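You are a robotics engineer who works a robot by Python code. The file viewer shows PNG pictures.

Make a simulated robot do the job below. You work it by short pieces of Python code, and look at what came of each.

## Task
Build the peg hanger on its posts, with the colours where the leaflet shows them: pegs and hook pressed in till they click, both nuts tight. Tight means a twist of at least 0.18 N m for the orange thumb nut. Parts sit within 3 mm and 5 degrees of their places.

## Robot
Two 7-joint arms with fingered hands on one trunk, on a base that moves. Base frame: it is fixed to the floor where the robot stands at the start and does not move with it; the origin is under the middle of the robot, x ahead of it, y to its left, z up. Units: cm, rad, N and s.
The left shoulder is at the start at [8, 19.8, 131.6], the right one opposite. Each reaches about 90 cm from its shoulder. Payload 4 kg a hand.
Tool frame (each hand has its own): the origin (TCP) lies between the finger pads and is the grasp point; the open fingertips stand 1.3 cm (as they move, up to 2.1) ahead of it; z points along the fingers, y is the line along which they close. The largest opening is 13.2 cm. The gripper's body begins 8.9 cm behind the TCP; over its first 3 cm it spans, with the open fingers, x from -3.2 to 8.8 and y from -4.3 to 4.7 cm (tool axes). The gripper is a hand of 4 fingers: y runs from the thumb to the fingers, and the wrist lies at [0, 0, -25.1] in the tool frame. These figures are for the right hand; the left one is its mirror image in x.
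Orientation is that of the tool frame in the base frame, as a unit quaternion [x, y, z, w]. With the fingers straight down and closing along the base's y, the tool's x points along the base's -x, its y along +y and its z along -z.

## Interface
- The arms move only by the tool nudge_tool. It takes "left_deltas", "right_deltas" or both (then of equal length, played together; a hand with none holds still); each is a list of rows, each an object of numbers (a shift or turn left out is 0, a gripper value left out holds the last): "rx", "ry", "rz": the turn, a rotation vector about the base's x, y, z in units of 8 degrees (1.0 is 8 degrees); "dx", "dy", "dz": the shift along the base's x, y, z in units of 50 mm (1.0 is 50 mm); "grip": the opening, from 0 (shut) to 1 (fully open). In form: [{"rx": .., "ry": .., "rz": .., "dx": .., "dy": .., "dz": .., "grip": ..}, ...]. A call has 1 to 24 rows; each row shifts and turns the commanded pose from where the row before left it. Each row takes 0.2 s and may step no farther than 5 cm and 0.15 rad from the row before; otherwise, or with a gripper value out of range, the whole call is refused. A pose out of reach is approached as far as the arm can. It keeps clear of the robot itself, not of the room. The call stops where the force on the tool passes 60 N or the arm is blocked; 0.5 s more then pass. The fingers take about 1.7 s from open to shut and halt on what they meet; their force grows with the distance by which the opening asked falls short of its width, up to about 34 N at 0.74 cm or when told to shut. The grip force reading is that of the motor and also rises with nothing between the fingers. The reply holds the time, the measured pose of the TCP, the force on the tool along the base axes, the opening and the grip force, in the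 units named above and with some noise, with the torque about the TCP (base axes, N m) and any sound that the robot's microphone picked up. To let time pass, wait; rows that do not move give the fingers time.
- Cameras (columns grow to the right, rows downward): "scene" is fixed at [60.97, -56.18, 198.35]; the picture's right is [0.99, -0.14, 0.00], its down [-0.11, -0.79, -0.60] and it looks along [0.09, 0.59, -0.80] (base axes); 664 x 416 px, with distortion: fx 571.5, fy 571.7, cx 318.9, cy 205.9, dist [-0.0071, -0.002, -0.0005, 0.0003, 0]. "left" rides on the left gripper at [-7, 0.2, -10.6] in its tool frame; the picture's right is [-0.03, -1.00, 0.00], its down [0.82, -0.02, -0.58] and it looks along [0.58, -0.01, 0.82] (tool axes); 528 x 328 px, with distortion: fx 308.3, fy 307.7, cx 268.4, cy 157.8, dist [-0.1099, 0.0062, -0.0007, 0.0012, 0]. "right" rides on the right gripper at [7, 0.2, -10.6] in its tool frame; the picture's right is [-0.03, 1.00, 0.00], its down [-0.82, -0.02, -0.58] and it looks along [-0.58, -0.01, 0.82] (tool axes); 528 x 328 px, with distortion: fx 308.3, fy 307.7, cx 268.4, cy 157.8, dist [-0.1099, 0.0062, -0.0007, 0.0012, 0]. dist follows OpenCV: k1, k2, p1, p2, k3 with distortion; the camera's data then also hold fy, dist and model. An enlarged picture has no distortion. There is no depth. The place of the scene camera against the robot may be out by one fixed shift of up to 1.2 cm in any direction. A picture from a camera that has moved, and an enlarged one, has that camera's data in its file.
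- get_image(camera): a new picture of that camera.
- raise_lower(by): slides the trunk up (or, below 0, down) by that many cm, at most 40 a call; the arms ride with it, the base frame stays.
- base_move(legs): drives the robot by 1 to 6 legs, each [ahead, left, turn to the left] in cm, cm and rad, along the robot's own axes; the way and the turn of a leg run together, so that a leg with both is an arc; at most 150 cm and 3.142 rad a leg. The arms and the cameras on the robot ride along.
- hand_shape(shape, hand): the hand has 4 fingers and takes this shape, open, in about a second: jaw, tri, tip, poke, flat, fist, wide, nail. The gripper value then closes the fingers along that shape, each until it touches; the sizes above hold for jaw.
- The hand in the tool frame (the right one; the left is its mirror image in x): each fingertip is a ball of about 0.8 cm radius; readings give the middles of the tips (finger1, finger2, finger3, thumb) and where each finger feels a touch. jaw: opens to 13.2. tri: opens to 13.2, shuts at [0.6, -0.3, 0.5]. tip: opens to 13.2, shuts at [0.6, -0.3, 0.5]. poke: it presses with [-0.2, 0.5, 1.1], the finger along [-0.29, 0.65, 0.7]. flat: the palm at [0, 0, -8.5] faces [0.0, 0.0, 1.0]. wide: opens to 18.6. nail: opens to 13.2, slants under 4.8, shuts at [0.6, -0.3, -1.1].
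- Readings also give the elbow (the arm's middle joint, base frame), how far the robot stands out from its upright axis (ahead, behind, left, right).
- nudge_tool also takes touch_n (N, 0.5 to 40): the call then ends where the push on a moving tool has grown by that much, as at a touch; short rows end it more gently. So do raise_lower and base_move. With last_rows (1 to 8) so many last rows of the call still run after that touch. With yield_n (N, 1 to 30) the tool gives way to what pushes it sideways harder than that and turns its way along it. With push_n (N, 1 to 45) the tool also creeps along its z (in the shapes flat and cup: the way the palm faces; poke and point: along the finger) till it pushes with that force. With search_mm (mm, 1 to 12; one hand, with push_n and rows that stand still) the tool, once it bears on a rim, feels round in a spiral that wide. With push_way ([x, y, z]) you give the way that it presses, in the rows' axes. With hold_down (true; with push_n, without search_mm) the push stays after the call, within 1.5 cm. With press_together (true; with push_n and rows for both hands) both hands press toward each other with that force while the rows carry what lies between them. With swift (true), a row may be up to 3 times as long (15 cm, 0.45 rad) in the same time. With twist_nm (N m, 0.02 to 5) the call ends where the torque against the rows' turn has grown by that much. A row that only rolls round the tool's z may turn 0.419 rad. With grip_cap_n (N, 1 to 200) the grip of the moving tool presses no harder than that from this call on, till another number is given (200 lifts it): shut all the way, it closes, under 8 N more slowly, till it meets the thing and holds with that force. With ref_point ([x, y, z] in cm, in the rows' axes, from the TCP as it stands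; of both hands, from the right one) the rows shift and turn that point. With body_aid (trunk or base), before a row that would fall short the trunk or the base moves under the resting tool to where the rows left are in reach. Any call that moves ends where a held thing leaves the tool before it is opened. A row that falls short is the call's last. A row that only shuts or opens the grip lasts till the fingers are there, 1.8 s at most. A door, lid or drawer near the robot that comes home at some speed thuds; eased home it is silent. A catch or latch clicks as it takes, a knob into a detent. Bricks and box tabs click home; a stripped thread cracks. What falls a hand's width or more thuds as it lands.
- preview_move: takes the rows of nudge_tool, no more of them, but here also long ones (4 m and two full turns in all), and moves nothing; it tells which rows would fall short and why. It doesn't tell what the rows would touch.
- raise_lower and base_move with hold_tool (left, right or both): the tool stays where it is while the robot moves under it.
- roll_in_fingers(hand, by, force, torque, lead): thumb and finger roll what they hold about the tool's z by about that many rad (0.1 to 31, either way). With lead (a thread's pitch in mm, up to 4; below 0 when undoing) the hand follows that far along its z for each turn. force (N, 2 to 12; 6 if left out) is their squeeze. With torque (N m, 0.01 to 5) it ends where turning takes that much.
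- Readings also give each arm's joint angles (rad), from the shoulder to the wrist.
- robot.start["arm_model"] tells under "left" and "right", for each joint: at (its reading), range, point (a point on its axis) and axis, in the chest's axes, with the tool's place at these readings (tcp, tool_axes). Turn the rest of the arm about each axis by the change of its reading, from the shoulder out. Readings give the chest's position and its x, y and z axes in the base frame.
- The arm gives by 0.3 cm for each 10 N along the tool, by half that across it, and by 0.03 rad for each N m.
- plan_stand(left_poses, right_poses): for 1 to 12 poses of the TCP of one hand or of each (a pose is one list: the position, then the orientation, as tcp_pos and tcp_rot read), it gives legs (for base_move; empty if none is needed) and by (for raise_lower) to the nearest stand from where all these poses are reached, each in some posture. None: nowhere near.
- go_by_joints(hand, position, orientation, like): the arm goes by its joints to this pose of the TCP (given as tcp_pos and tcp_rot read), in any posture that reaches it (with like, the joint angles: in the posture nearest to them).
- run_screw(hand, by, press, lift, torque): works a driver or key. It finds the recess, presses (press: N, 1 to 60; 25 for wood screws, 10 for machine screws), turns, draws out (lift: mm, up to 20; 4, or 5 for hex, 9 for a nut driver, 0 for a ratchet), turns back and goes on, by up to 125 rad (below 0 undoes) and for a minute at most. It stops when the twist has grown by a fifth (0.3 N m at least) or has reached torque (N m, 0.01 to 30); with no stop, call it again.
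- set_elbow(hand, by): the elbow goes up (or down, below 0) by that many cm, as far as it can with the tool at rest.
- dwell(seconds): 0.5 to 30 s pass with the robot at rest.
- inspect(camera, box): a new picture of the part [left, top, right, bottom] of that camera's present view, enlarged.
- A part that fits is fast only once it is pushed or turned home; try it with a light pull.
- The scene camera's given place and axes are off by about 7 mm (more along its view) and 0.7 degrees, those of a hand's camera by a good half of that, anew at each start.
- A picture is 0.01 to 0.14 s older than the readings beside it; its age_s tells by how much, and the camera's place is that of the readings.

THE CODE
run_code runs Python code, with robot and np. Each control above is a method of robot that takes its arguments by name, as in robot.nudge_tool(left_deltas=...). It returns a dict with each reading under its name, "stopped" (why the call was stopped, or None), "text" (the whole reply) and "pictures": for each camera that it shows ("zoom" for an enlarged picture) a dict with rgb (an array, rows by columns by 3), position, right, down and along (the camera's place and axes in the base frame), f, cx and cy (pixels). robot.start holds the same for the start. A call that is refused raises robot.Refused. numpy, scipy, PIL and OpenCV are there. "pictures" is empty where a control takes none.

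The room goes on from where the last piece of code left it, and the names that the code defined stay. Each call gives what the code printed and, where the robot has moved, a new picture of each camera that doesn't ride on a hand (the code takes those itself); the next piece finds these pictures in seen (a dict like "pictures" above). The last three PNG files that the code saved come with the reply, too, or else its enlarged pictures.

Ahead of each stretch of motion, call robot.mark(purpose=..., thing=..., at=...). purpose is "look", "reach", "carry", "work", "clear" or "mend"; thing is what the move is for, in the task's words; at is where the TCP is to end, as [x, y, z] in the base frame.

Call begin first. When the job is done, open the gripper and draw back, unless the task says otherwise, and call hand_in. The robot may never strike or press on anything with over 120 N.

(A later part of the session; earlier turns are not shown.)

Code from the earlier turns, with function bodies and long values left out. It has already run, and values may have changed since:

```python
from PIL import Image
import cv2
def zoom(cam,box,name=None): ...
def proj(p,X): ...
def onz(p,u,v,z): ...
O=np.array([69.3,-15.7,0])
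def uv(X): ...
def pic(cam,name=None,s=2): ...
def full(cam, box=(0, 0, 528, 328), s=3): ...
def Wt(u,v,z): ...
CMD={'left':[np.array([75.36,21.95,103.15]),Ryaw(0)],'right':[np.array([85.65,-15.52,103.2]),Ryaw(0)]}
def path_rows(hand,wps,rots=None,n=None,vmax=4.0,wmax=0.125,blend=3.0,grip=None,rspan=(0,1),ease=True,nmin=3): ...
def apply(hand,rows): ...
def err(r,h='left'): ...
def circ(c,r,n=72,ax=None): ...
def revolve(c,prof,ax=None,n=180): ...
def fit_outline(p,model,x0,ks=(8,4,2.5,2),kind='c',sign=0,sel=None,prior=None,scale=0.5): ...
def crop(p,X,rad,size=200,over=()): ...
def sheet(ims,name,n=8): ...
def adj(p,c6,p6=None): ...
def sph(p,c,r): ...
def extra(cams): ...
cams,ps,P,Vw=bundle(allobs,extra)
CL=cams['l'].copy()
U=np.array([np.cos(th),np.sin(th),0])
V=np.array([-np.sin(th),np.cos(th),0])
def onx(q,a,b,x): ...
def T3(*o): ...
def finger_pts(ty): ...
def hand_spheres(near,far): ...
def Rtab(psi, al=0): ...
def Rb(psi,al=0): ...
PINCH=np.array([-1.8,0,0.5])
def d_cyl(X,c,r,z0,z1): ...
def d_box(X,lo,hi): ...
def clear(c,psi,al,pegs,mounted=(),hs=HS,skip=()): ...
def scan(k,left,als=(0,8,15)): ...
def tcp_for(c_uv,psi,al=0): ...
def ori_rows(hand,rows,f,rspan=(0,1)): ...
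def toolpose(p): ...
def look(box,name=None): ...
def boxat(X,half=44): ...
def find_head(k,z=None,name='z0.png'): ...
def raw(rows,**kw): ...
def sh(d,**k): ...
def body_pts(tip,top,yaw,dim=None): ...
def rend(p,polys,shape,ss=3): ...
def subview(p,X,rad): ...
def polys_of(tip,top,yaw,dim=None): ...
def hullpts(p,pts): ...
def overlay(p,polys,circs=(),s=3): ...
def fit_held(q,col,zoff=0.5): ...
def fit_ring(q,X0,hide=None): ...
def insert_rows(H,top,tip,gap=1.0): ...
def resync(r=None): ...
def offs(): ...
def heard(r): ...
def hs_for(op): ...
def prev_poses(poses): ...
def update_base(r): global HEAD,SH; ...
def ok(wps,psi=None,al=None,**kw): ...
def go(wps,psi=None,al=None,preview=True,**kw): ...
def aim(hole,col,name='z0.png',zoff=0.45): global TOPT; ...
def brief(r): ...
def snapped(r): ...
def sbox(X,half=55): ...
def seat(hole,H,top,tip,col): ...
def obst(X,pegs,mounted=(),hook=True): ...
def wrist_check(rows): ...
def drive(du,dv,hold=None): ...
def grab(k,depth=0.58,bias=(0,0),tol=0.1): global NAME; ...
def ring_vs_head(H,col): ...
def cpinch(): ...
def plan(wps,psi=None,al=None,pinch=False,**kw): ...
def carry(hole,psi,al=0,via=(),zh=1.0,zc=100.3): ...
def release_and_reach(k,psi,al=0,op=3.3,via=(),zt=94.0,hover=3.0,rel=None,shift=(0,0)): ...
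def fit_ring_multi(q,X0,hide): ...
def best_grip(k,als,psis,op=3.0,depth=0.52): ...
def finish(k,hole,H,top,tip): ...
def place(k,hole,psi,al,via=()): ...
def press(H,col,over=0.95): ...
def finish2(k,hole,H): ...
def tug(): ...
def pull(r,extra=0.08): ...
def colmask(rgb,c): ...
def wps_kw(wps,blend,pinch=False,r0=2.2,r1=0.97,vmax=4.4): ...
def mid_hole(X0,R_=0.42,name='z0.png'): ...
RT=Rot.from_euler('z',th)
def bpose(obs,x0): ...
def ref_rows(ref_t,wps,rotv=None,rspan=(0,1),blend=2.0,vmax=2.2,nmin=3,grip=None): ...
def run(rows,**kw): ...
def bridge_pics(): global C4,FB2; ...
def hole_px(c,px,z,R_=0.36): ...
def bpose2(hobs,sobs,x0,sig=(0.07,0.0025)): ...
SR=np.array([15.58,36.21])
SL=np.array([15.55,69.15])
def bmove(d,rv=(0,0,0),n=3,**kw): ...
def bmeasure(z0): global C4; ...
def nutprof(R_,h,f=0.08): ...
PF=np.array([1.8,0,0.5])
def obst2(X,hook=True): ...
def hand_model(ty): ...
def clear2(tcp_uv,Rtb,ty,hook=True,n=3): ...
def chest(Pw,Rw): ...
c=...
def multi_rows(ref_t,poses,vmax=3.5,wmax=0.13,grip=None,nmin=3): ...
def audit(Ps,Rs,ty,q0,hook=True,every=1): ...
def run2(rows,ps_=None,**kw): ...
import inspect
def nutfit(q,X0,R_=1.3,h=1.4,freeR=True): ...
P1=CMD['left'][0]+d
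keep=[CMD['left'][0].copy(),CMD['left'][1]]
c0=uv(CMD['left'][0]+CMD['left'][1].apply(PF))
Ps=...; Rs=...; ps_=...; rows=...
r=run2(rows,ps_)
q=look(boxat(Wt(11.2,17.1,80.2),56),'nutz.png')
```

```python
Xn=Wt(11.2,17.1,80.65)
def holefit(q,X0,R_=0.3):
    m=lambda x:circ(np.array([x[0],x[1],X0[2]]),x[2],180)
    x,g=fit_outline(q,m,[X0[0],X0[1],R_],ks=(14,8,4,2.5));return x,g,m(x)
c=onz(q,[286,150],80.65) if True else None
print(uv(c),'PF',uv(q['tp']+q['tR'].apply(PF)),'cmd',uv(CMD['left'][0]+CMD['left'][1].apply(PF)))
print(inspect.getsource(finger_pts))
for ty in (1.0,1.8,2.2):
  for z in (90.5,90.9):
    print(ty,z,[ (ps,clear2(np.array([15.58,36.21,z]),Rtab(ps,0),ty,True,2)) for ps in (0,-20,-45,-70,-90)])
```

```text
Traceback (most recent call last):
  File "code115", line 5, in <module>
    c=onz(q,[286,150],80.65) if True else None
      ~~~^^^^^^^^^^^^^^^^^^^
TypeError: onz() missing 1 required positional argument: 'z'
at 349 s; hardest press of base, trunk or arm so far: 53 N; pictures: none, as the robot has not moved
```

```python
c=onz(q,286,150,80.65)
print(uv(c),'PF',uv(q['tp']+q['tR'].apply(PF)),'cmd',uv(CMD['left'][0]+CMD['left'][1].apply(PF)))
for ty in (1.0,1.8,2.2):
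  for z in (90.5,90.9):
    print(ty,z,[ (ps,clear2(np.array([15.58,36.21,z]),Rtab(ps,0),ty,True,2)) for ps in (0,-20,-45,-70,-90)])
```

```text
[11.21 16.93 80.65] PF [11.49 16.94 80.27] cmd [11.2  17.1  80.24]
1.0 90.5 [(0, [(0.35, 'bridge'), (0.6, 'bars')]), (-20, [(0.2, 'bridge'), (0.6, 'bars')]), (-45, [(0.16, 'bridge'), (0.6, 'bars')]), (-70, [(0.17, 'bridge'), (0.62, 'bars')]), (-90, [(0.15, 'bridge'), (0.76, 'rails')])]
1.0 90.9 [(0, [(0.71, 'bridge'), (0.95, 'studs')]), (-20, [(0.58, 'bridge'), (0.96, 'studs')]), (-45, [(0.56, 'bridge'), (0.95, 'studs')]), (-70, [(0.57, 'bridge'), (0.94, 'studs')]), (-90, [(0.55, 'bridge'), (0.94, 'studs')])]
1.8 90.5 [(0, [(0.33, 'bridge'), (0.77, 'bars')]), (-20, [(0.15, 'bridge'), (0.6, 'bars')]), (-45, [(0.17, 'bridge'), (0.6, 'bars')]), (-70, [(0.15, 'bridge'), (0.6, 'bars')]), (-90, [(0.33, 'bridge'), (0.77, 'bars')])]
1.8 90.9 [(0, [(0.69, 'bridge'), (1.13, 'bars')]), (-20, [(0.55, 'bridge'), (1.0, 'bars')]), (-45, [(0.57, 'bridge'), (1.0, 'bars')]), (-70, [(0.55, 'bridge'), (1.0, 'bars')]), (-90, [(0.69, 'bridge'), (1.13, 'bars')])]
2.2 90.5 [(0, [(0.34, 'bridge'), (0.99, 'bars')]), (-20, [(0.15, 'bridge'), (0.65, 'bars')]), (-45, [(0.15, 'bridge'), (0.6, 'bars')]), (-70, [(0.21, 'bridge'), (0.6, 'bars')]), (-90, [(0.57, 'bridge'), (0.77, 'bars')])]
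2.2 90.9 [(0, [(0.69, 'bridge'), (1.31, 'bars')]), (-20, [(0.55, 'bridge'), (1.04, 'bars')]), (-45, [(0.55, 'bridge'), (1.0, 'bars')]), (-70, [(0.6, 'bridge'), (1.0, 'bars')]), (-90, [(0.89, 'bridge'), (1.13, 'bars')])]
at 349 s; hardest press of base, trunk or arm so far: 53 N; pictures: none, as the robot has not moved
```

```python
un,vn=11.15,17.05
rows,Ps,Rs,ps_=multi_rows(PF,[((11.0,17.08,80.5),0,-40),((10.2,17.06,80.6),0,-15),((un-1.8,vn,80.3),0,0)],vmax=2.0,grip=3.3/13.2)
audit(Ps,Rs,2.5,np.array(r['left_joint angles']));print(len(rows))
robot.mark(purpose='reach',thing='orange thumb nut',at=[float(x) for x in Ps[-1]])
r=run2([{'grip':3.3/13.2}]+rows,ps_);brief(r);print(r['left_fingertips'],r['left_joint angles'],r['left_elbow'])
q=look(boxat(Wt(11.2,17.0,80.2),60),'nutz.png')
x,g,M=nutfit(q,Wt(11.2,16.95,80.65));print(uv([x[0],x[1],80.65]),x[2],g)
x2,g2,M2=nutfit(q,Wt(11.2,16.95,80.65),freeR=False);print(uv(x2),g2,'tool',uv(q['tp']),err(r))
sheet([crop(q,Wt(11.2,17.0,80.0),2.4,500,[M]),crop(q,Wt(11.2,17.0,80.0),2.4,500,[M2])],'fit.png')
```

```text
[(0.19, 'mat'), (1.7, 'board'), (2.39, 'hook'), (4.3, 'legs'), (11.14, 'posts')]
[(-0.03, -0.58, -1.4, 20.0, 2.71, 0.0), (-0.01, -0.61, -1.9, 19.8, 2.4, 0.0), (0.03, -0.51, -0.4, 19.4, 2.19, 0.0), (0.07, -0.28, 3.1, 19.4, 2.18, 0.0), (0.1, 0.05, 8.5, 19.8, 2.21, 0.0), (0.11, 0.22, 11.4, 20.1, 2.23, 0.0)]
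10
{'stopped': None, 'clock': 352.4, 'tcp_pos': [74.95, 4.02, 80.81], 'force': [0.2, -0.1, 0.0], 'ft_torque': [-0.01, -0.03, -0.01], 'finger_gap': 3.2, 'grasp_force': 0.0}
[[-1.8, 2.42, 0.47], [1.81, 2.5, 0.62], [1.77, -2.46, 0.5], [-1.93, -2.38, 0.45]] [0.103, 0.223, 1.052, 0.021, 0.457, -1.541, 2.224] [46.5, 0.69, 117.98]
[11.28 17.   80.65] 1.2803689864646468 0.5222222222222223
[11.21 16.97 80.55] 0.4888888888888889 tool [11.37 16.98 80.85] (array([0.25, 0.08, 0.01]), array([-0.11, -0.02, -0.08]))
at 352 s; hardest press of base, trunk or arm so far: 53 N; pictures: scene, nutz.png, fit.png
```

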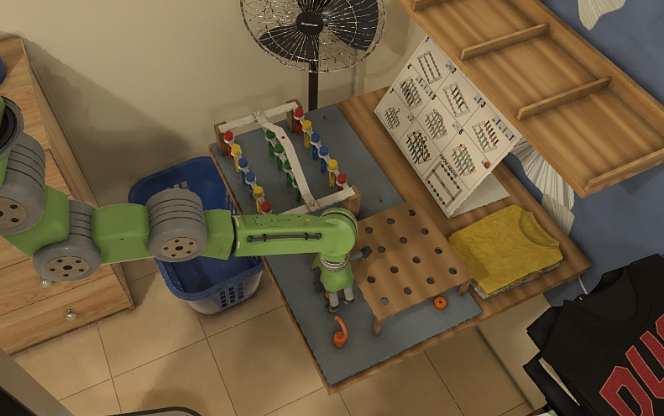

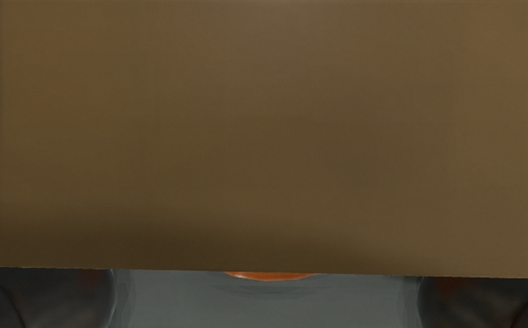

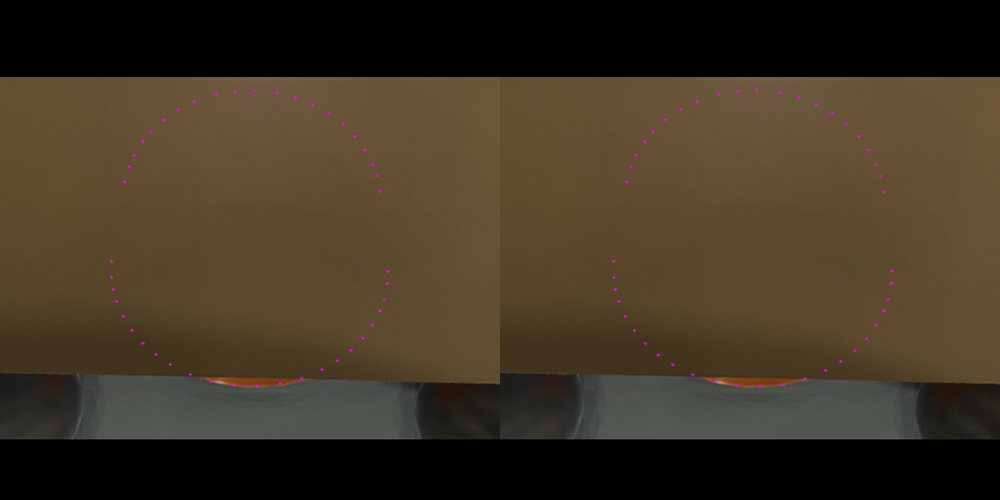

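```python
r=raw([sh(-0.08*U+np.array([0,0,-0.08]),grip=2.0/13.2),{'grip':0.0},{'dx':0},{'dx':0}],grip_cap_n=20);brief(r);print(r['left_fingertips'],[l for l in r['text'].split('\n') if 'touch' in l])
p=pic('left','left_now.png')
```

```text
{'stopped': None, 'clock': 354.5, 'tcp_pos': [74.87, 3.95, 80.73], 'force': [-0.1, -0.2, -0.5], 'ft_torque': [-0.02, 0.0, -0.01], 'finger_gap': 0.01, 'grasp_force': 14.1}
[[-1.77, 0.48, 0.57], [1.77, 0.51, 0.48], [1.83, -0.54, 0.52], [-1.89, -0.58, 0.48]] []
at 354 s; hardest press of base, trunk or arm so far: 53 N; pictures: scene, left_now.png
```

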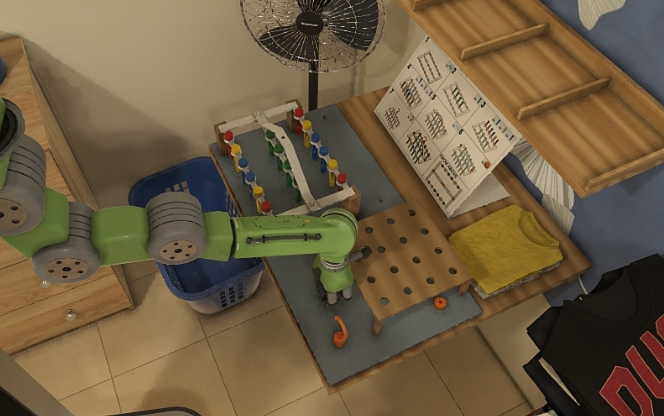

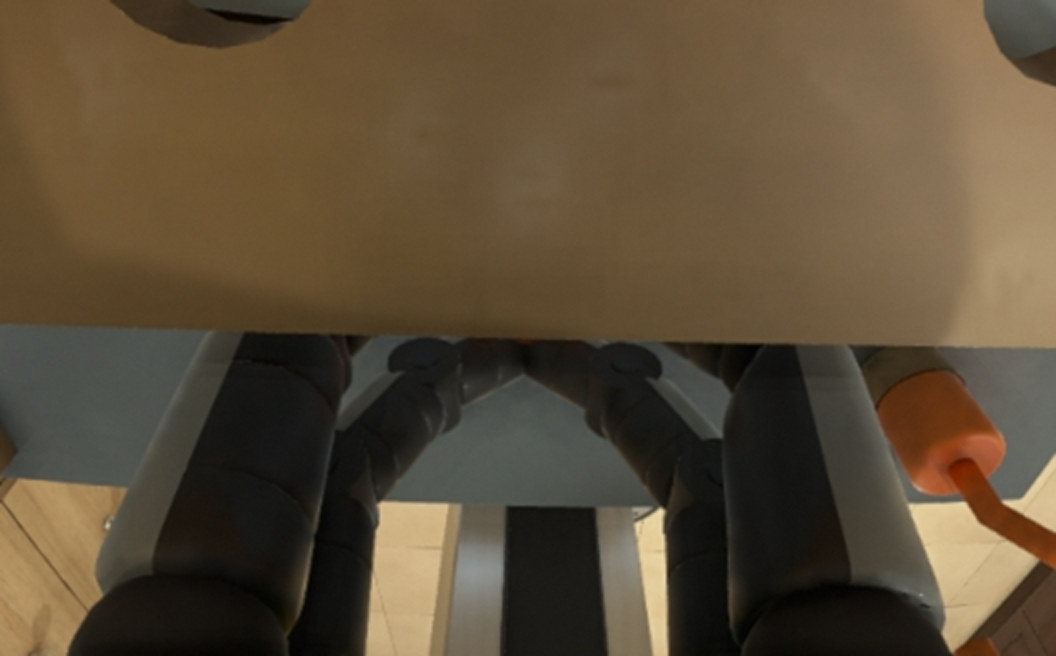

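```python
robot.mark(purpose='reach',thing='orange thumb nut',at=[float(x) for x in CMD['left'][0]-1.8*U])
rows=[{'grip':3.2/13.2}]+path_rows('left',[CMD['left'][0]-1.82*U],vmax=0.9)
r=run2(rows);brief(r)
q=look(boxat(Wt(11.25,16.97,80.0),56),'nutz.png')
x,g,M=nutfit(q,Wt(11.25,16.97,80.65));print(uv([x[0],x[1],80.65]),x[2],g)
x2,g2,M2=nutfit(q,Wt(11.25,16.97,80.65),freeR=False);print(uv(x2),g2,'pinch',uv(q['tp']+q['tR'].apply(PINCH)),err(r))
sheet([crop(q,Wt(11.25,17.0,80.0),2.4,500,[M]),crop(q,Wt(11.25,17.0,80.0),2.4,500,[M2])],'fit.png')
```

```text
{'stopped': None, 'clock': 356.5, 'tcp_pos': [73.23, 3.37, 80.79], 'force': [0.5, -0.3, -0.2], 'ft_torque': [0.02, -0.02, 0.01], 'finger_gap': 3.23, 'grasp_force': 0.1}
[11.41 16.82 80.65] 1.3138818447559333 0.6111111111111112
[11.47 16.83 80.77] 0.6111111111111112 pinch [11.43 16.92 80.27] (array([0.33, 0.01, 0.07]), array([-0.1 , -0.13, -0.08]))
at 356 s; hardest press of base, trunk or arm so far: 53 N; pictures: scene, nutz.png, fit.png
```

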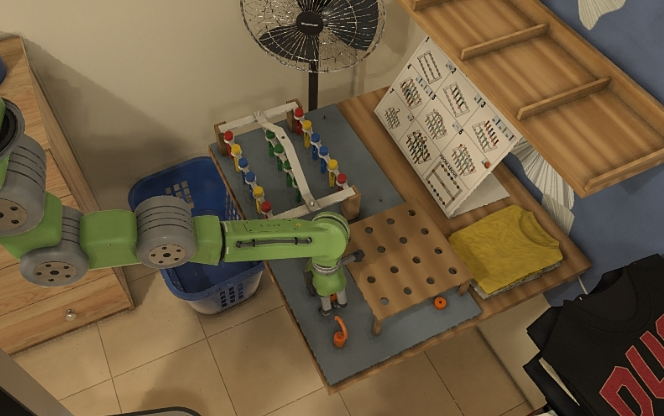

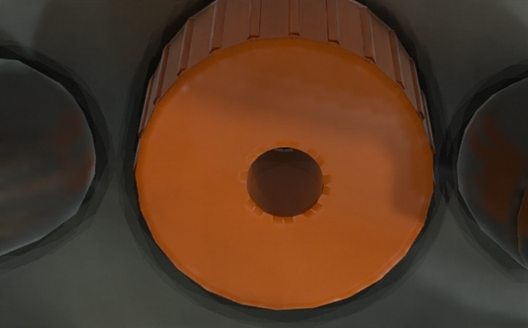

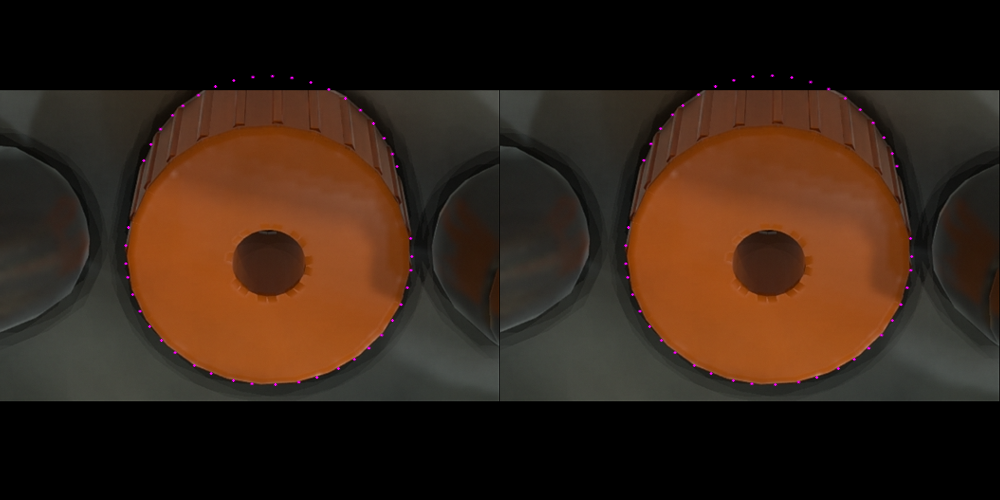

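```python
r=raw([{'grip':0.0},{'dx':0},{'dx':0}],grip_cap_n=16);brief(r);print(r['left_fingertips'],[l for l in r['text'].split('\n') if 'touch' in l])
q=look(boxat(Wt(11.4,16.9,79.9),64),'nutz.png')
def nutpose(q,X0,R_=1.31,h=1.4,sel=None):
    """nut's top centre and axis from the hole rim and the outline"""
    def ax(x): a=np.array([x[3],x[4],1.]);return a/np.linalg.norm(a)
    m=lambda x:revolve(x[:3],nutprof(R_,h),ax(x))
    x,g=fit_outline(q,m,list(X0)+[0,0],ks=(14,8,4,2.5),sel=sel,prior=np.array([0.1,0.1,3,3,3]));return x[:3],ax(x),g,m(x)
c,a,g,M=nutpose(q,Wt(11.42,16.9,80.7));print(uv(c),RT.inv().apply(a),g,'in tool',q['tR'].inv().apply(c-q['tp']))
sheet([crop(q,Wt(11.4,17.0,80.0),2.4,500,[M,circ(c,0.3,180,a)])],'fit.png')
```

```text
{'stopped': None, 'clock': 358.0, 'tcp_pos': [73.2, 3.39, 80.77], 'force': [-0.7, -0.5, -0.7], 'ft_torque': [0.04, 0.0, 0.02], 'finger_gap': 1.42, 'grasp_force': 16.0}
[[-1.81, 1.9, 0.46], [1.79, 0.63, 0.53], [1.69, -0.61, 0.52], [-1.88, -1.93, 0.5]] ['left_touch: [[-1.9, 1.29, 0.49], -, -, [-1.65, -1.42, 0.54]]']
[11.51 16.88 80.81] [ 0.06 -0.02  1.  ] 0.7 in tool [-1.9  -0.07 -0.07]
at 358 s; hardest press of base, trunk or arm so far: 53 N; pictures: scene, nutz.png, fit.png
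```

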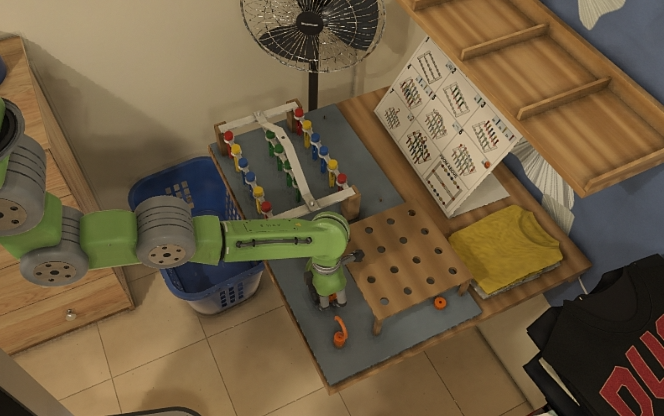

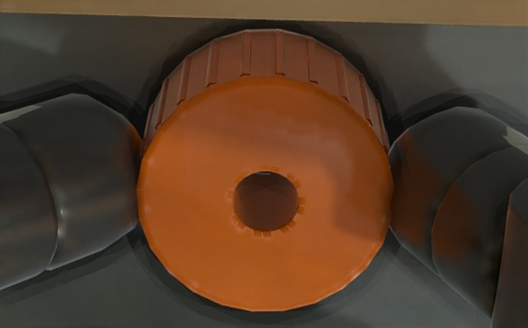

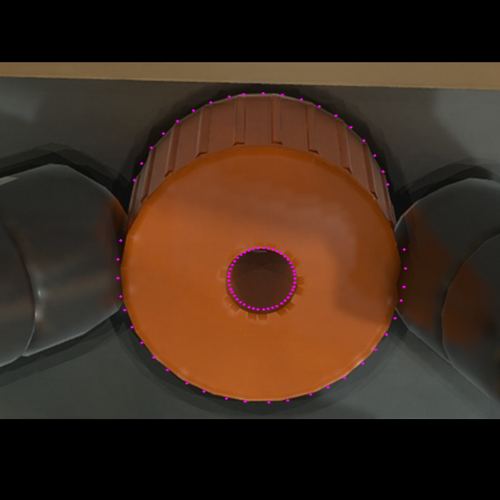

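```python
qh=q
X2=Wt(32.82,4.67,80.6)
ps=adj(zoom('scene',sbox(X2,55),'n2.png'),cams['s'])
m=lambda x:revolve([x[0],x[1],79.25+x[3]],nutprof(x[2],x[3]))
x,g=fit_outline(ps,m,[X2[0],X2[1],1.3,1.35],ks=(8,4,2.5,2));print(uv([x[0],x[1],0]),x[2:],g);im1=crop(ps,X2-[0,0,0.6],2.2,500,[m(x)])
for R_ in (1.3,1.35):
    m2=lambda x:revolve(x[:3],nutprof(R_,x[3]))
    x,g=fit_outline(qh,m2,list(Wt(11.42,16.9,80.7))+[1.3],ks=(14,8,4,2.5));print(R_,uv(x[:3]),x[3],g,qh['tR'].inv().apply(x[:3]-qh['tp']))
sheet([im1,crop(qh,Wt(11.4,17.0,80.0),2.4,500,[m2(x),circ(x[:3],0.32,180),circ(x[:3]-[0,0,x[3]],0.32,180)])],'fit.png')
```

```text
[32.81  4.68  0.  ] [1.32 1.46] 0.9888888888888889
1.3 [11.36 16.9  80.68] 1.5633525637732053 0.8777777777777778 [-1.76 -0.05  0.06]
1.35 [11.14 16.9  80.24] 1.6225031516433222 0.8777777777777778 [-1.54 -0.05  0.5 ]
at 358 s; hardest press of base, trunk or arm so far: 53 N; pictures: n2.png, fit.png
```

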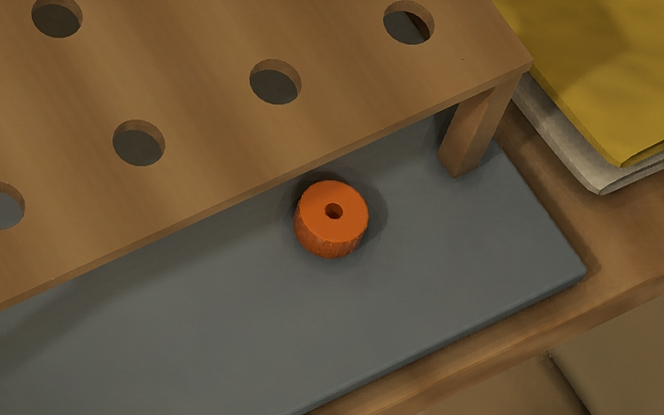

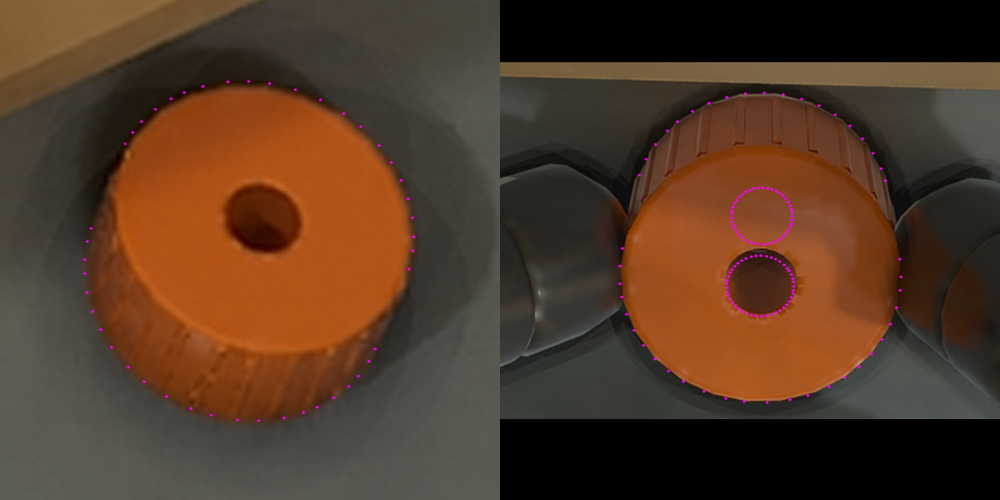

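```python
print(SR,SL)
rows,Ps,Rs,ps_=multi_rows(PINCH,[((11.0,17.2,84.5),0,0),((11.2,19.5,91.0),5,0),((13.6,29.0,96.0),28,0),((15.45,36.21,96.1),45,0)],vmax=3.2)
audit(Ps,Rs,1.9,np.array(r['left_joint angles']));print(len(rows),wrist_check(rows))
robot.mark(purpose='carry',thing='orange thumb nut',at=[float(x) for x in Ps[-1]-[0,0,5]])
r=run2(rows,ps_);brief(r);print(r['left_fingertips'],r['left_joint angles'],[l for l in r['text'].split('\n') if 'touch' in l or 'allow' in l])
p=pic('left','left_now.png')
q=look(boxat(Wt(15.58,36.21,90.0),44),'studz.png')
```

```text
[15.58 36.21] [15.55 69.15]
[(0.17, 'mat'), (2.27, 'board'), (2.41, 'hook'), (5.37, 'studs'), (5.58, 'legs')]
[(0.1, 0.1, 9.4, 19.9, 2.24, 0.0), (0.1, 0.04, 8.5, 19.8, 2.28, 0.0), (0.14, -0.01, 7.6, 19.7, 2.4, 0.0), (0.24, 0.03, 8.2, 19.8, 2.56, 0.0), (0.36, 0.14, 10.0, 20.5, 2.73, 0.0), (0.45, 0.26, 11.7, 21.6, 2.84, 0.0)]
11 (np.float64(10.03424820902076), np.float64(55.25213913881818))
{'stopped': None, 'clock': 361.4, 'tcp_pos': [72.47, 21.81, 96.72], 'force': [-0.8, -0.4, 0.7], 'ft_torque': [0.01, -0.01, 0.03], 'finger_gap': 1.42, 'grasp_force': 16.0}
[[-1.83, 1.7, 0.49], [1.87, 0.57, 0.36], [1.89, -0.52, 0.36], [-1.77, -1.83, 0.5]] [0.452, 0.269, 1.342, 0.021, 0.656, -1.995, 2.868] ['left_touch: [[-1.87, 1.19, 0.51], -, -, [-1.63, -1.26, 0.52]]', "left joints allow a turn about the tool's z of: [6.283, 0.0]"]
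at 361 s; hardest press of base, trunk or arm so far: 53 N; pictures: scene, left_now.png, studz.png
```

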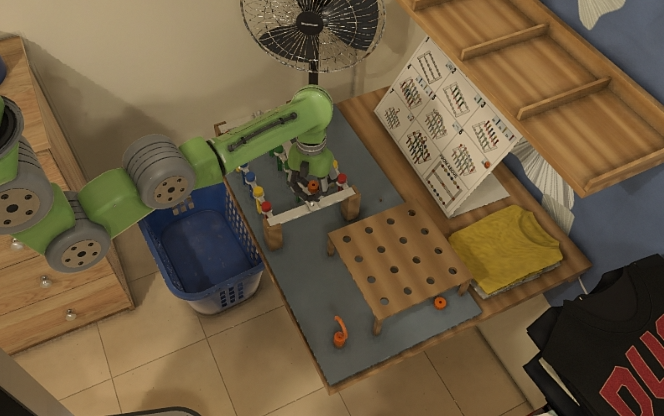

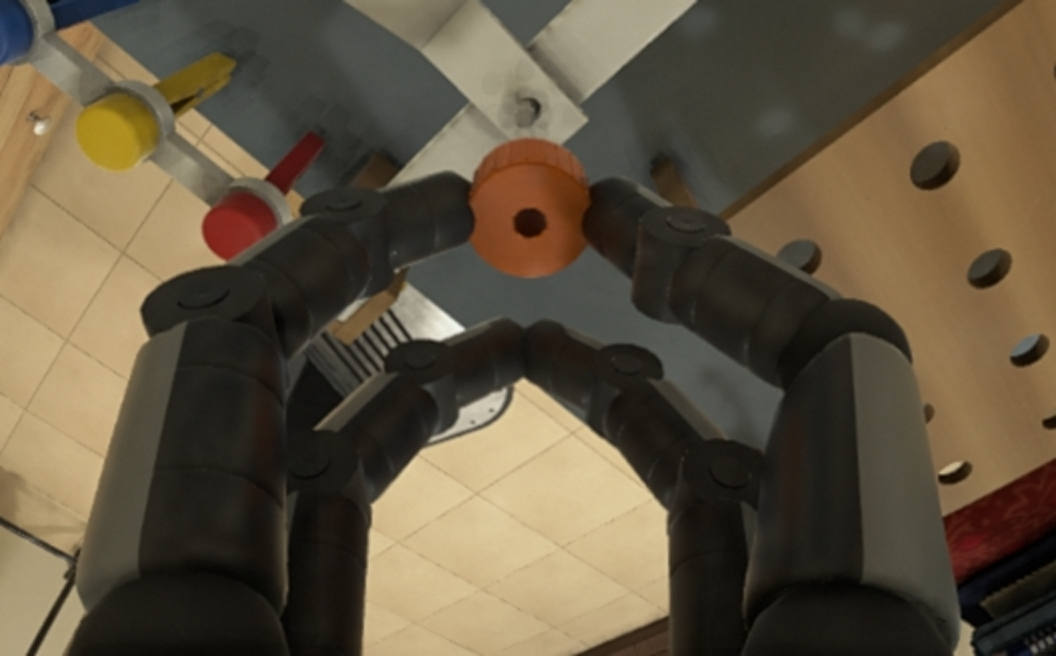

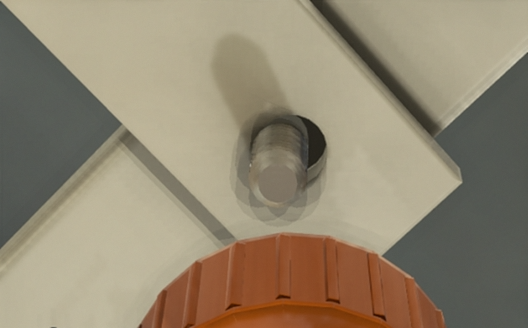

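```python
qs=q
S_=onz(qs,278,184,90.1);print(uv(S_))
m=lambda x:circ(np.array([x[0],x[1],90.1]),x[2],180)
x,g=fit_outline(qs,m,[S_[0],S_[1],0.2],ks=(5,3,2),kind='c');print(uv([x[0],x[1],90.1]),x[2],g);S_=np.array([x[0],x[1],90.1])
studprof=[(0.2,0),(0.3,-0.1),(0.3,-1.05)]
im1=crop(qs,S_,1.0,500,[m(x),revolve(S_,studprof)])
ct=qs['tp']+qs['tR'].apply([-1.78,-0.05,0.08])
qn=look(boxat(ct-[0,0,0.6],64))
def nutpose2(q,X0,R_=1.3,h=1.45):
    def ax(x): a=np.array([x[3],x[4],1.]);return a/np.linalg.norm(a)
    m=lambda x:revolve(x[:3],nutprof(R_,h),ax(x))
    x,g=fit_outline(q,m,list(X0)+[0,0],ks=(14,8,4,2.5),prior=np.array([0.1,0.1,3,3,3]))
    mh=lambda y:circ(np.array([y[0],y[1],x[2]]),y[2],180,ax(x))
    y,gh=fit_outline(q,mh,[x[0],x[1],0.33],ks=(10,5,2.5))
    return x[:3],ax(x),g,m(x),np.array([y[0],y[1],x[2]]),y[2],mh(y)
c,a,g,M,hc,hr,MH=nutpose2(qn,ct);Ri=qn['tR'].inv()
print('top',uv(c),'axis tool',Ri.apply(a),g,'in tool',Ri.apply(c-qn['tp']),'hole',Ri.apply(hc-qn['tp']),hr,'tool z',RT.inv().apply(qn['tR'].apply([0,0,1])))
c,a,g,M0,hc,hr,MH0=nutpose2(qh,Wt(11.4,16.9,80.7));Ri=qh['tR'].inv()
print('on mat: axis tool',Ri.apply(a),g,'in tool',Ri.apply(c-qh['tp']),'hole',Ri.apply(hc-qh['tp']),hr)
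sheet([im1,crop(qn,ct-[0,0,0.6],2.2,500,[M,MH])],'fit.png')
ps=adj(zoom('scene',sbox(Wt(15.58,36.21,93),55),'n2.png'),cams['s'])
```

```text
[15.59 36.05 90.1 ]
[15.59 36.07 90.1 ] 0.1947691198846437 0.9555555555555556
top [15.73 35.83 96.6 ] axis tool [ 0.01 -0.01 -1.  ] 0.7777777777777778 in tool [-1.75 -0.05  0.06] hole [-1.78 -0.05  0.06] 0.3286973024866159 tool z [-0.  0. -1.]
on mat: axis tool [-0.04 -0.01 -1.  ] 0.7777777777777778 in tool [-1.88 -0.06 -0.08] hole [-1.89 -0.06 -0.08] 0.30877522881797215
at 361 s; hardest press of base, trunk or arm so far: 53 N; pictures: fit.png, n2.png
```

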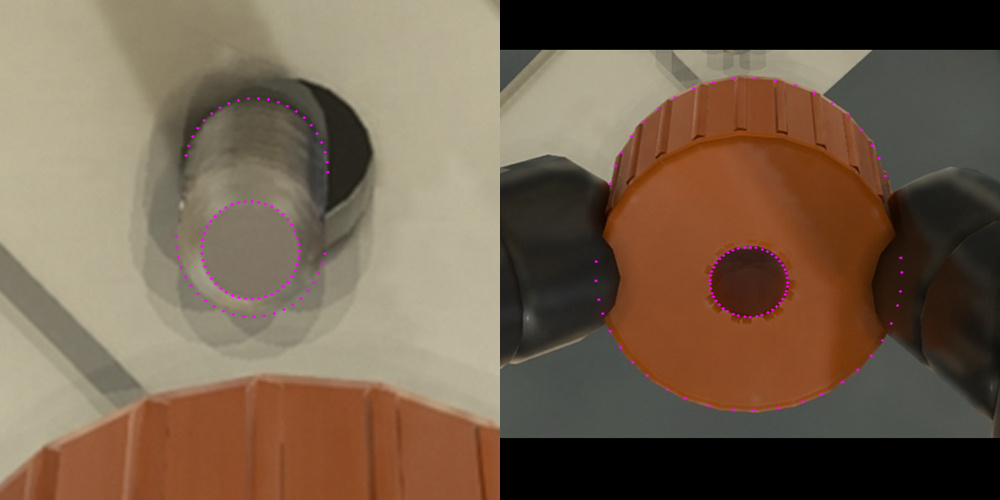

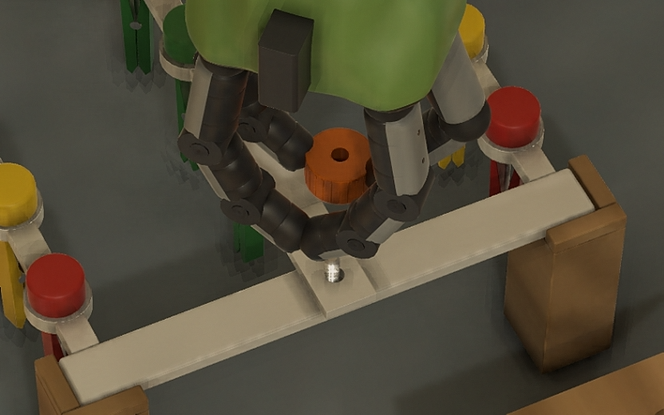

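```python
NT=np.array([-1.77,-0.05,0.06]);NH=1.45
def nutnow():
    tp,tR=toolpose(pic('left'));return tp+tR.apply(NT+[0,0,NH]),tp,tR
b,tp,tR=nutnow();d=S_+[0,0,0.3]-b;print(uv(b),uv(O+d),err(r))
P=CMD['left'][0]
r=run2(path_rows('left',[P+d*[1,1,0.5],P+d],vmax=1.6,blend=1.0));brief(r)
b,tp,tR=nutnow();print('bottom',uv(b),'stud',uv(S_),'axis',RT.inv().apply(tR.apply([0,0,1]))*57.3,err(r))
ps=adj(zoom('scene',sbox(Wt(15.58,36.21,91),55),'n2.png'),cams['s'])
```

```text
[15.74 35.85 95.16] [-0.15  0.22 -4.76] (array([ 0.35, -0.09,  0.12]), array([ 0.1 ,  0.06, -0.03]))
{'stopped': None, 'clock': 362.9, 'tcp_pos': [72.09, 22.07, 91.76], 'force': [0.2, 0.0, 0.6], 'ft_torque': [0.0, 0.01, -0.04], 'finger_gap': 1.42, 'grasp_force': 16.0}
bottom [15.5  36.41 90.43] stud [15.59 36.07 90.1 ] axis [ -0.02   0.28 -57.3 ] (array([ 0.18,  0.01, -0.08]), array([ 0.2 ,  0.12, -0.03]))
at 363 s; hardest press of base, trunk or arm so far: 53 N; pictures: scene, n2.png
```

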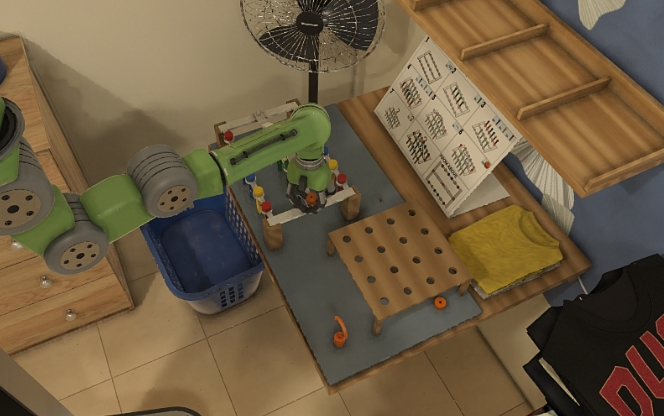

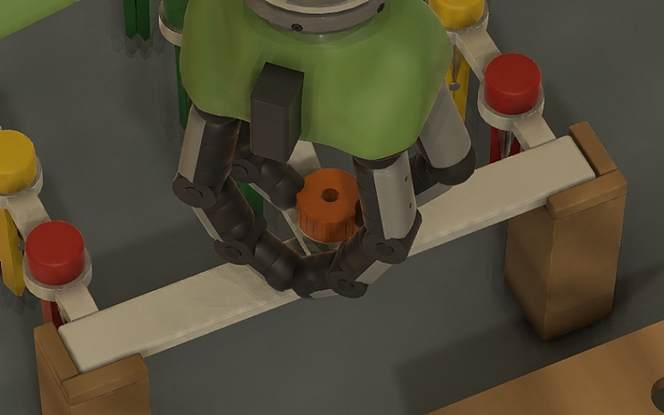

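```python
for i in range(3):
    b,tp,tR=nutnow();print(uv(b),uv(tp))
print(uv(r['left_tcp_pos']),uv(CMD['left'][0]))
# features of the bridge foot and the frame from the hover picture, shown in the present view
feat=[onz(qs,*px,89.05) for px in [(462,182),(435,137),(383,255),(122,125),(236,240),(300,5),(5,5)]]
print([np.round(uv(f),2).tolist() for f in feat])
qf=adj(full('left',(130,0,400,170),3),CL)
im=qf['rgb'].copy()
for f in feat:
    c=proj(qf,f);cv2.circle(im,(int(c[0]),int(c[1])),3,(255,0,255),-1)
Image.fromarray(im).save('fit.png')
```

```text
[15.5  36.41 90.43] [14.22 35.19 91.94]
[15.5  36.41 90.43] [14.22 35.19 91.94]
[15.5  36.41 90.43] [14.22 35.19 91.94]
[14.2  35.11 91.76] [14.03 35.15 91.84]
[[16.79, 34.5, 89.05], [16.89, 35.05, 89.05], [15.64, 34.48, 89.05], [14.58, 37.39, 89.05], [14.58, 35.7, 89.05], [16.76, 36.97, 89.05], [14.59, 39.02, 89.05]]
at 363 s; hardest press of base, trunk or arm so far: 53 N; pictures: fit.png
```

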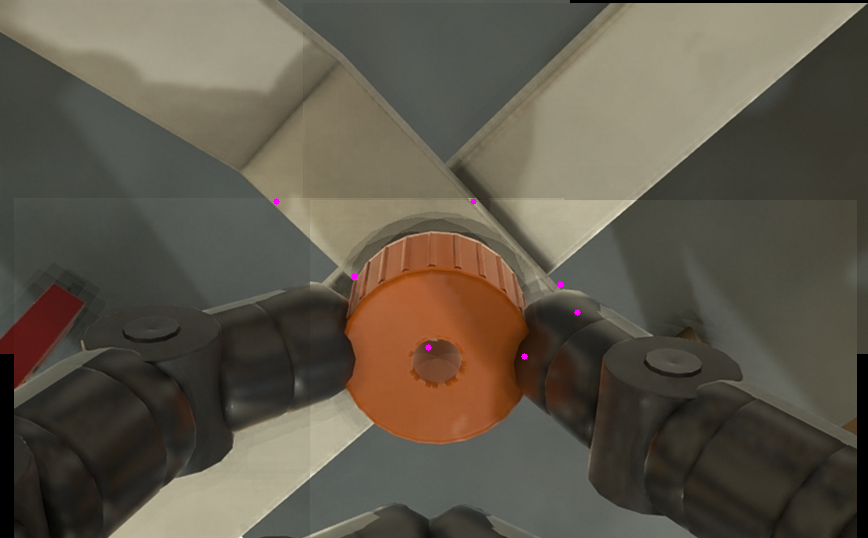

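```python
def edgeline(p,A,B,k=8,n=24):
    """sub-pixel edge between two image points: strongest grey step across the line"""
    g=cv2.GaussianBlur(p['rgb'].astype(np.float32).mean(2),(0,0),1.0);A=np.array(A,float);B=np.array(B,float);t=(B-A)/np.linalg.norm(B-A);nn=np.array([-t[1],t[0]]);out=[]
    for s in np.linspace(0,1,n):
        c=A+(B-A)*s;o=np.arange(-k,k+.01,0.25);X=c+o[:,None]*nn
        v_=cv2.remap(g,X[:,0].astype(np.float32)[None],X[:,1].astype(np.float32)[None],cv2.INTER_CUBIC)[0];dv=np.abs(np.gradient(v_));out.append(X[dv.argmax()])
    return np.array(out)
def eluv(p,A,B,z):
    E=np.array([uv(onz(p,*e,z)) for e in edgeline(p,A,B)]);return np.round(np.median(E,0),3),np.round(E.std(0),3)
print('hover outer',eluv(qs,(445,128),(522,55),88.5),'inner',eluv(qs,(5,240),(115,132),88.5))
print('now   outer',eluv(qf,(560,262),(760,95),88.5),'outer left',eluv(qf,(250,530),(360,436),88.5),'inner',eluv(qf,(460,152),(600,15),88.5))
print('hover bridge edges',eluv(qs,(310,8),(425,125),89.0),eluv(qs,(5,3),(115,118),89.0))
print('now bridge edges',eluv(qf,(350,68),(440,160),89.0),eluv(qf,(250,176),(330,255),89.0))
```

```text
hover outer (array([17.49, 34.92, 88.5 ]), array([0.33, 0.01, 0.  ])) inner (array([13.45, 37.33, 88.5 ]), array([0.53, 0.02, 0.  ]))
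now   outer (array([18.99, 35.12, 88.5 ]), array([1.13, 0.01, 0.  ])) outer left (array([10.71, 35.12, 88.5 ]), array([0.95, 0.01, 0.  ])) inner (array([18.41, 37.59, 88.5 ]), array([0.81, 0.  , 0.  ]))
hover bridge edges (array([16.85, 36.06, 89.  ]), array([0. , 0.5, 0. ])) (array([14.57, 38.27, 89.  ]), array([0.01, 0.46, 0.  ]))
now bridge edges (array([16.8 , 38.66, 89.  ]), array([0.01, 0.53, 0.  ])) (array([14.5 , 38.73, 89.  ]), array([0.01, 0.5 , 0.  ]))
at 363 s; hardest press of base, trunk or arm so far: 53 N; pictures: none, as the robot has not moved
```

```python
z0=CMD['left'][0][2]
rows=[sh(0.03*U-0.10*V+[0,0,-0.1])]+[sh([0,0,-0.12]) for i in range(7)]
r=robot.nudge_tool(left_deltas=rows,touch_n=2.5);print(r['text'][:900])
```

```text
clock: 365.0
left_tcp_pos: [72.49, 21.98, 90.83]
left_tcp_rot: [-0.521, 0.854, 0.001, 0.0]
left_force: [-0.8, 0.9, -0.5]
left_ft_torque: [0.03, 0.04, 0.01]
left_finger_gap: 1.42
left_grasp_force: 15.6
left_shape: tip
left_fingertips: [[-1.83, 1.7, 0.49], [1.87, 0.57, 0.36], [1.89, -0.52, 0.36], [-1.86, -1.7, 0.42]]
left_touch: [[-1.95, 1.37, 0.51], -, -, [-1.74, -1.2, 0.39]]
left_joint angles: [0.456, 0.246, 1.178, 0.141, 0.607, -1.901, 2.817]
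left_elbow: [44.99, 8.61, 119.78]
right_tcp_pos: [66.09, -42.16, 100.64]
right_tcp_rot: [-0.61, 0.792, 0.0, 0.0]
right_force: [-0.6, -0.3, -0.3]
right_ft_torque: [0.02, 0.0, 0.02]
right_finger_gap: 13.17
right_grasp_force: 0.1
right_shape: jaw
right_fingertips: [[1.79, 7.38, 0.56], [-1.78, 7.42, 0.49], [-1.82, -7.38, 0.48], [1.76, -7.36, 0.41]]
right_joint angles: [0.042, -0.4, 1.592, 0.792, 2.061, 2.62, -0.857]
right_elbow: [35.97, -41.19, 117.03]
at 365 s; hardest press of base, trunk or arm so far: 53 N; pictures: scene
```

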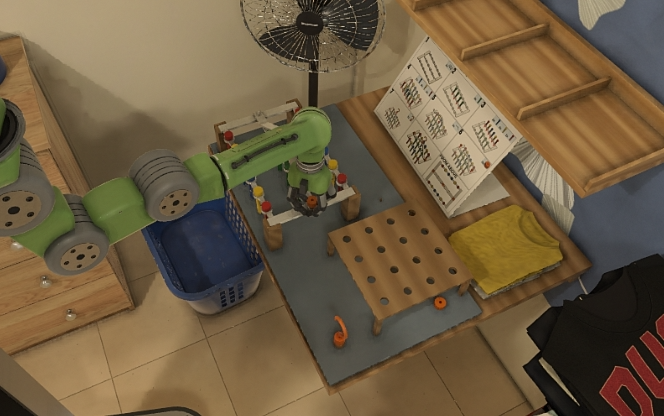

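```python
apply('left',rows);print(r['stopped'],err(r))
b,tp,tR=nutnow();print(uv(b))
qf2=adj(full('left',(130,0,400,170),3),CL);Image.fromarray(qf2['rgb']).save('fit.png')
qn=look(boxat(b+[0,0,0.8],56),'nutz.png')
ps=adj(zoom('scene',sbox(Wt(15.58,36.21,90),55),'n2.png'),cams['s'])
c,a,g,M,hc,hr,MH=nutpose2(qn,b+[0,0,NH]);Ri=qn['tR'].inv()
print('top',uv(c),'axis tool',Ri.apply(a),g,'in tool',Ri.apply(c-qn['tp']),'hole',Ri.apply(hc-qn['tp']),hr)
```

```text
None (array([ 0.52,  0.01, -0.07]), array([ 0.1 ,  0.06, -0.03]))
[15.67 36.11 89.5 ]
Traceback (most recent call last):
  File "code128", line 6, in <module>
    c,a,g,M,hc,hr,MH=nutpose2(qn,b+[0,0,NH]);Ri=qn['tR'].inv()
                     ~~~~~~~~^^^^^^^^^^^^^^^
  File "code123", line 12, in nutpose2
    x,g=fit_outline(q,m,list(X0)+[0,0],ks=(14,8,4,2.5),prior=np.array([0.1,0.1,3,3,3]))
        ~~~~~~~~~~~^^^^^^^^^^^^^^^^^^^^^^^^^^^^^^^^^^^^^^^^^^^^^^^^^^^^^^^^^^^^^^^^^^^^
  File "code21", line 35, in fit_outline
    Q=support(p,model(x),N);E,g=edges(p,Q,N,k,kind,sign);w=np.clip(g/(np.percentile(g,60)+1e-6),0,1)
                                ~~~~~^^^^^^^^^^^^^^^^^^^
  File "code21", line 24, in edges
    F=feat(p,kind);t=np.arange(-k,k+0.01,0.25)
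TypeError: 'list' object is not callable
at 365 s; hardest press of base, trunk or arm so far: 53 N; pictures: fit.png, nutz.png, n2.png
```

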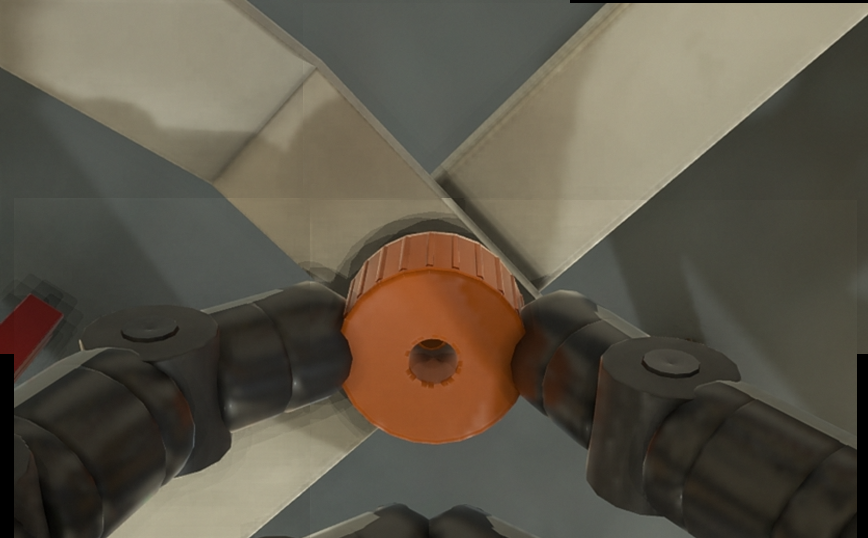

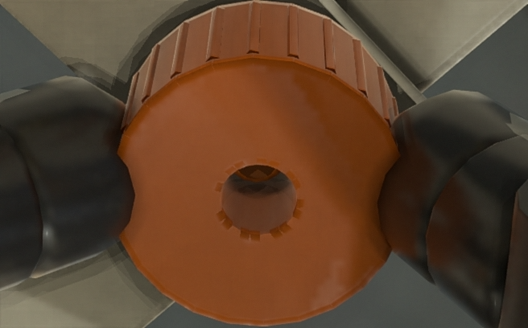

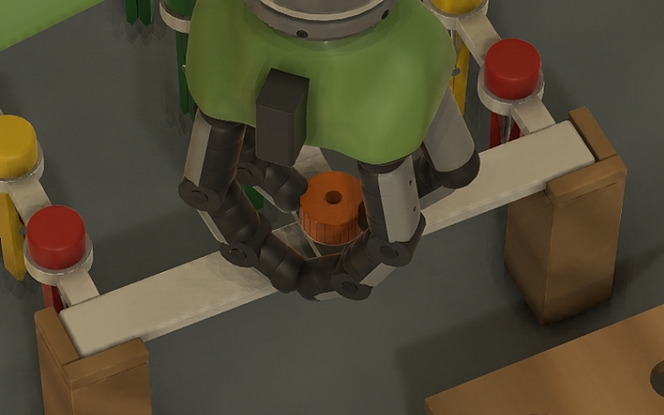

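```python
import linecache,re
src=''.join(linecache.getlines('code21'));mm=re.search(r'^def feat\(.*?(?=^\S)',src,flags=re.S|re.M);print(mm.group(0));exec(mm.group(0))
c,a,g,M,hc,hr,MH=nutpose2(qn,b+[0,0,NH]);Ri=qn['tR'].inv()
print('top',uv(c),'axis tool',Ri.apply(a),g,'in tool',Ri.apply(c-qn['tp']),'hole',Ri.apply(hc-qn['tp']),hr)
zb=r['left_tcp_pos'][2]
rows=[sh([0,0,-0.08]) for i in range(7)]
r=robot.nudge_tool(left_deltas=rows,touch_n=2.5);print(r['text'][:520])
```

```text
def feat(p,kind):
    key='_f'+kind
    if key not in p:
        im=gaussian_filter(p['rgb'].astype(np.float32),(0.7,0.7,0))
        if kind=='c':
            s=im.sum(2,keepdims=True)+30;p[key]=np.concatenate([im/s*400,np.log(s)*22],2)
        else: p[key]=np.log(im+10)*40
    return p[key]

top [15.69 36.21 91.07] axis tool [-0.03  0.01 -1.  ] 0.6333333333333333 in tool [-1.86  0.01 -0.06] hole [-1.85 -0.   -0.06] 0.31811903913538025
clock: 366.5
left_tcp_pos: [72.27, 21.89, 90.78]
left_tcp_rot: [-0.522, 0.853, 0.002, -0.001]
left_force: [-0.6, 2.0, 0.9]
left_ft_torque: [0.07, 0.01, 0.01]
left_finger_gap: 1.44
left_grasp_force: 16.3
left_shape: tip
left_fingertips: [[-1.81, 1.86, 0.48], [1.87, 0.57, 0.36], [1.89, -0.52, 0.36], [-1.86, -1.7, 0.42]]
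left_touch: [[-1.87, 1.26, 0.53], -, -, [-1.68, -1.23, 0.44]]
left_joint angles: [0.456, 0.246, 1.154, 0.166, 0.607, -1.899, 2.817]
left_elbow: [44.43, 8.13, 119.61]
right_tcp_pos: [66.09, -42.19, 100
at 366 s; hardest press of base, trunk or arm so far: 53 N; pictures: scene
```

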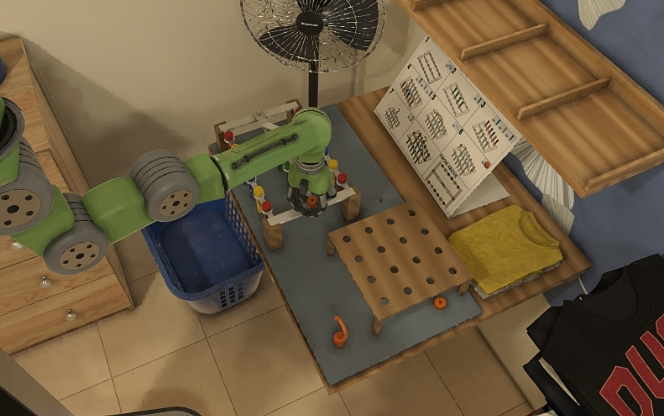

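```python
print(r['stopped']);print([l for l in r['text'].split('\n') if not l.startswith(('right_','left_'))])
b,tp,tR=nutnow();print(uv(b),uv(tp))
def nutside(name='n2.png',S=None,z=90.0):
    S=SR if S is None else S
    ps=adj(zoom('scene',sbox(Wt(S[0],S[1],z),55),name),cams['s']);return ps
ps=nutside()
m=lambda x:circ(x[:3],0.33,180)
# top hole of the nut in the scene view
im=ps['rgb'].astype(int);print(uv(onz(ps,333,199,90.9)))
qf3=adj(full('left',(130,0,400,170),3),CL);Image.fromarray(qf3['rgb']).save('fit.png')
print('outer',eluv(qf3,(556,277),(760,105),88.5),'outer left',eluv(qf3,(255,530),(365,440),88.5),'inner',eluv(qf3,(450,162),(590,22),88.5))
print('bridge edges',eluv(qf3,(330,76),(425,168),89.0),eluv(qf3,(222,190),(300,262),89.0))
```

```text
stopped in row 5 (left hand): the force on the tool changed by as much as was asked; the commanded pose now lies on the row's line, as far along as the tool got
['clock: 366.5', "left joints allow a turn about the tool's z of: [6.109, -0.175]", 'trunk travel left (down, up): [-76.1, 7.9]', 'robot x, y, heading: [17.91, -21.49, 0.006]', 'stands out: [61.3, 27.5, 51.6, 30.7]', 'chest position: [18.37, -20.99, 135.45]', 'chest axes: [[1.0, 0.0062, -0.0022], [-0.0062, 1.0, -0.0006], [0.0022, 0.0006, 1.0]]', 'hardest press of base, trunk or arm so far: 53 N', 'stops so far: 1', "stopped in row 5 (left hand): the force on the tool changed by as much as was asked; the commanded pose now lies on the row's line, as far along as the tool got"]
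[15.64 36.09 89.2 ] [14.35 34.86 90.7 ]
[15.57 36.11 90.9 ]
outer (array([19.05, 35.06, 88.5 ]), array([1.07, 0.  , 0.  ])) outer left (array([11.6 , 35.07, 88.5 ]), array([0.86, 0.01, 0.  ])) inner (array([18.47, 37.49, 88.5 ]), array([0.76, 0.  , 0.  ]))
bridge edges (array([16.92, 38.57, 89.  ]), array([0. , 0.5, 0. ])) (array([14.64, 38.73, 89.  ]), array([0.02, 0.43, 0.  ]))
at 366 s; hardest press of base, trunk or arm so far: 53 N; pictures: n2.png, fit.png
```

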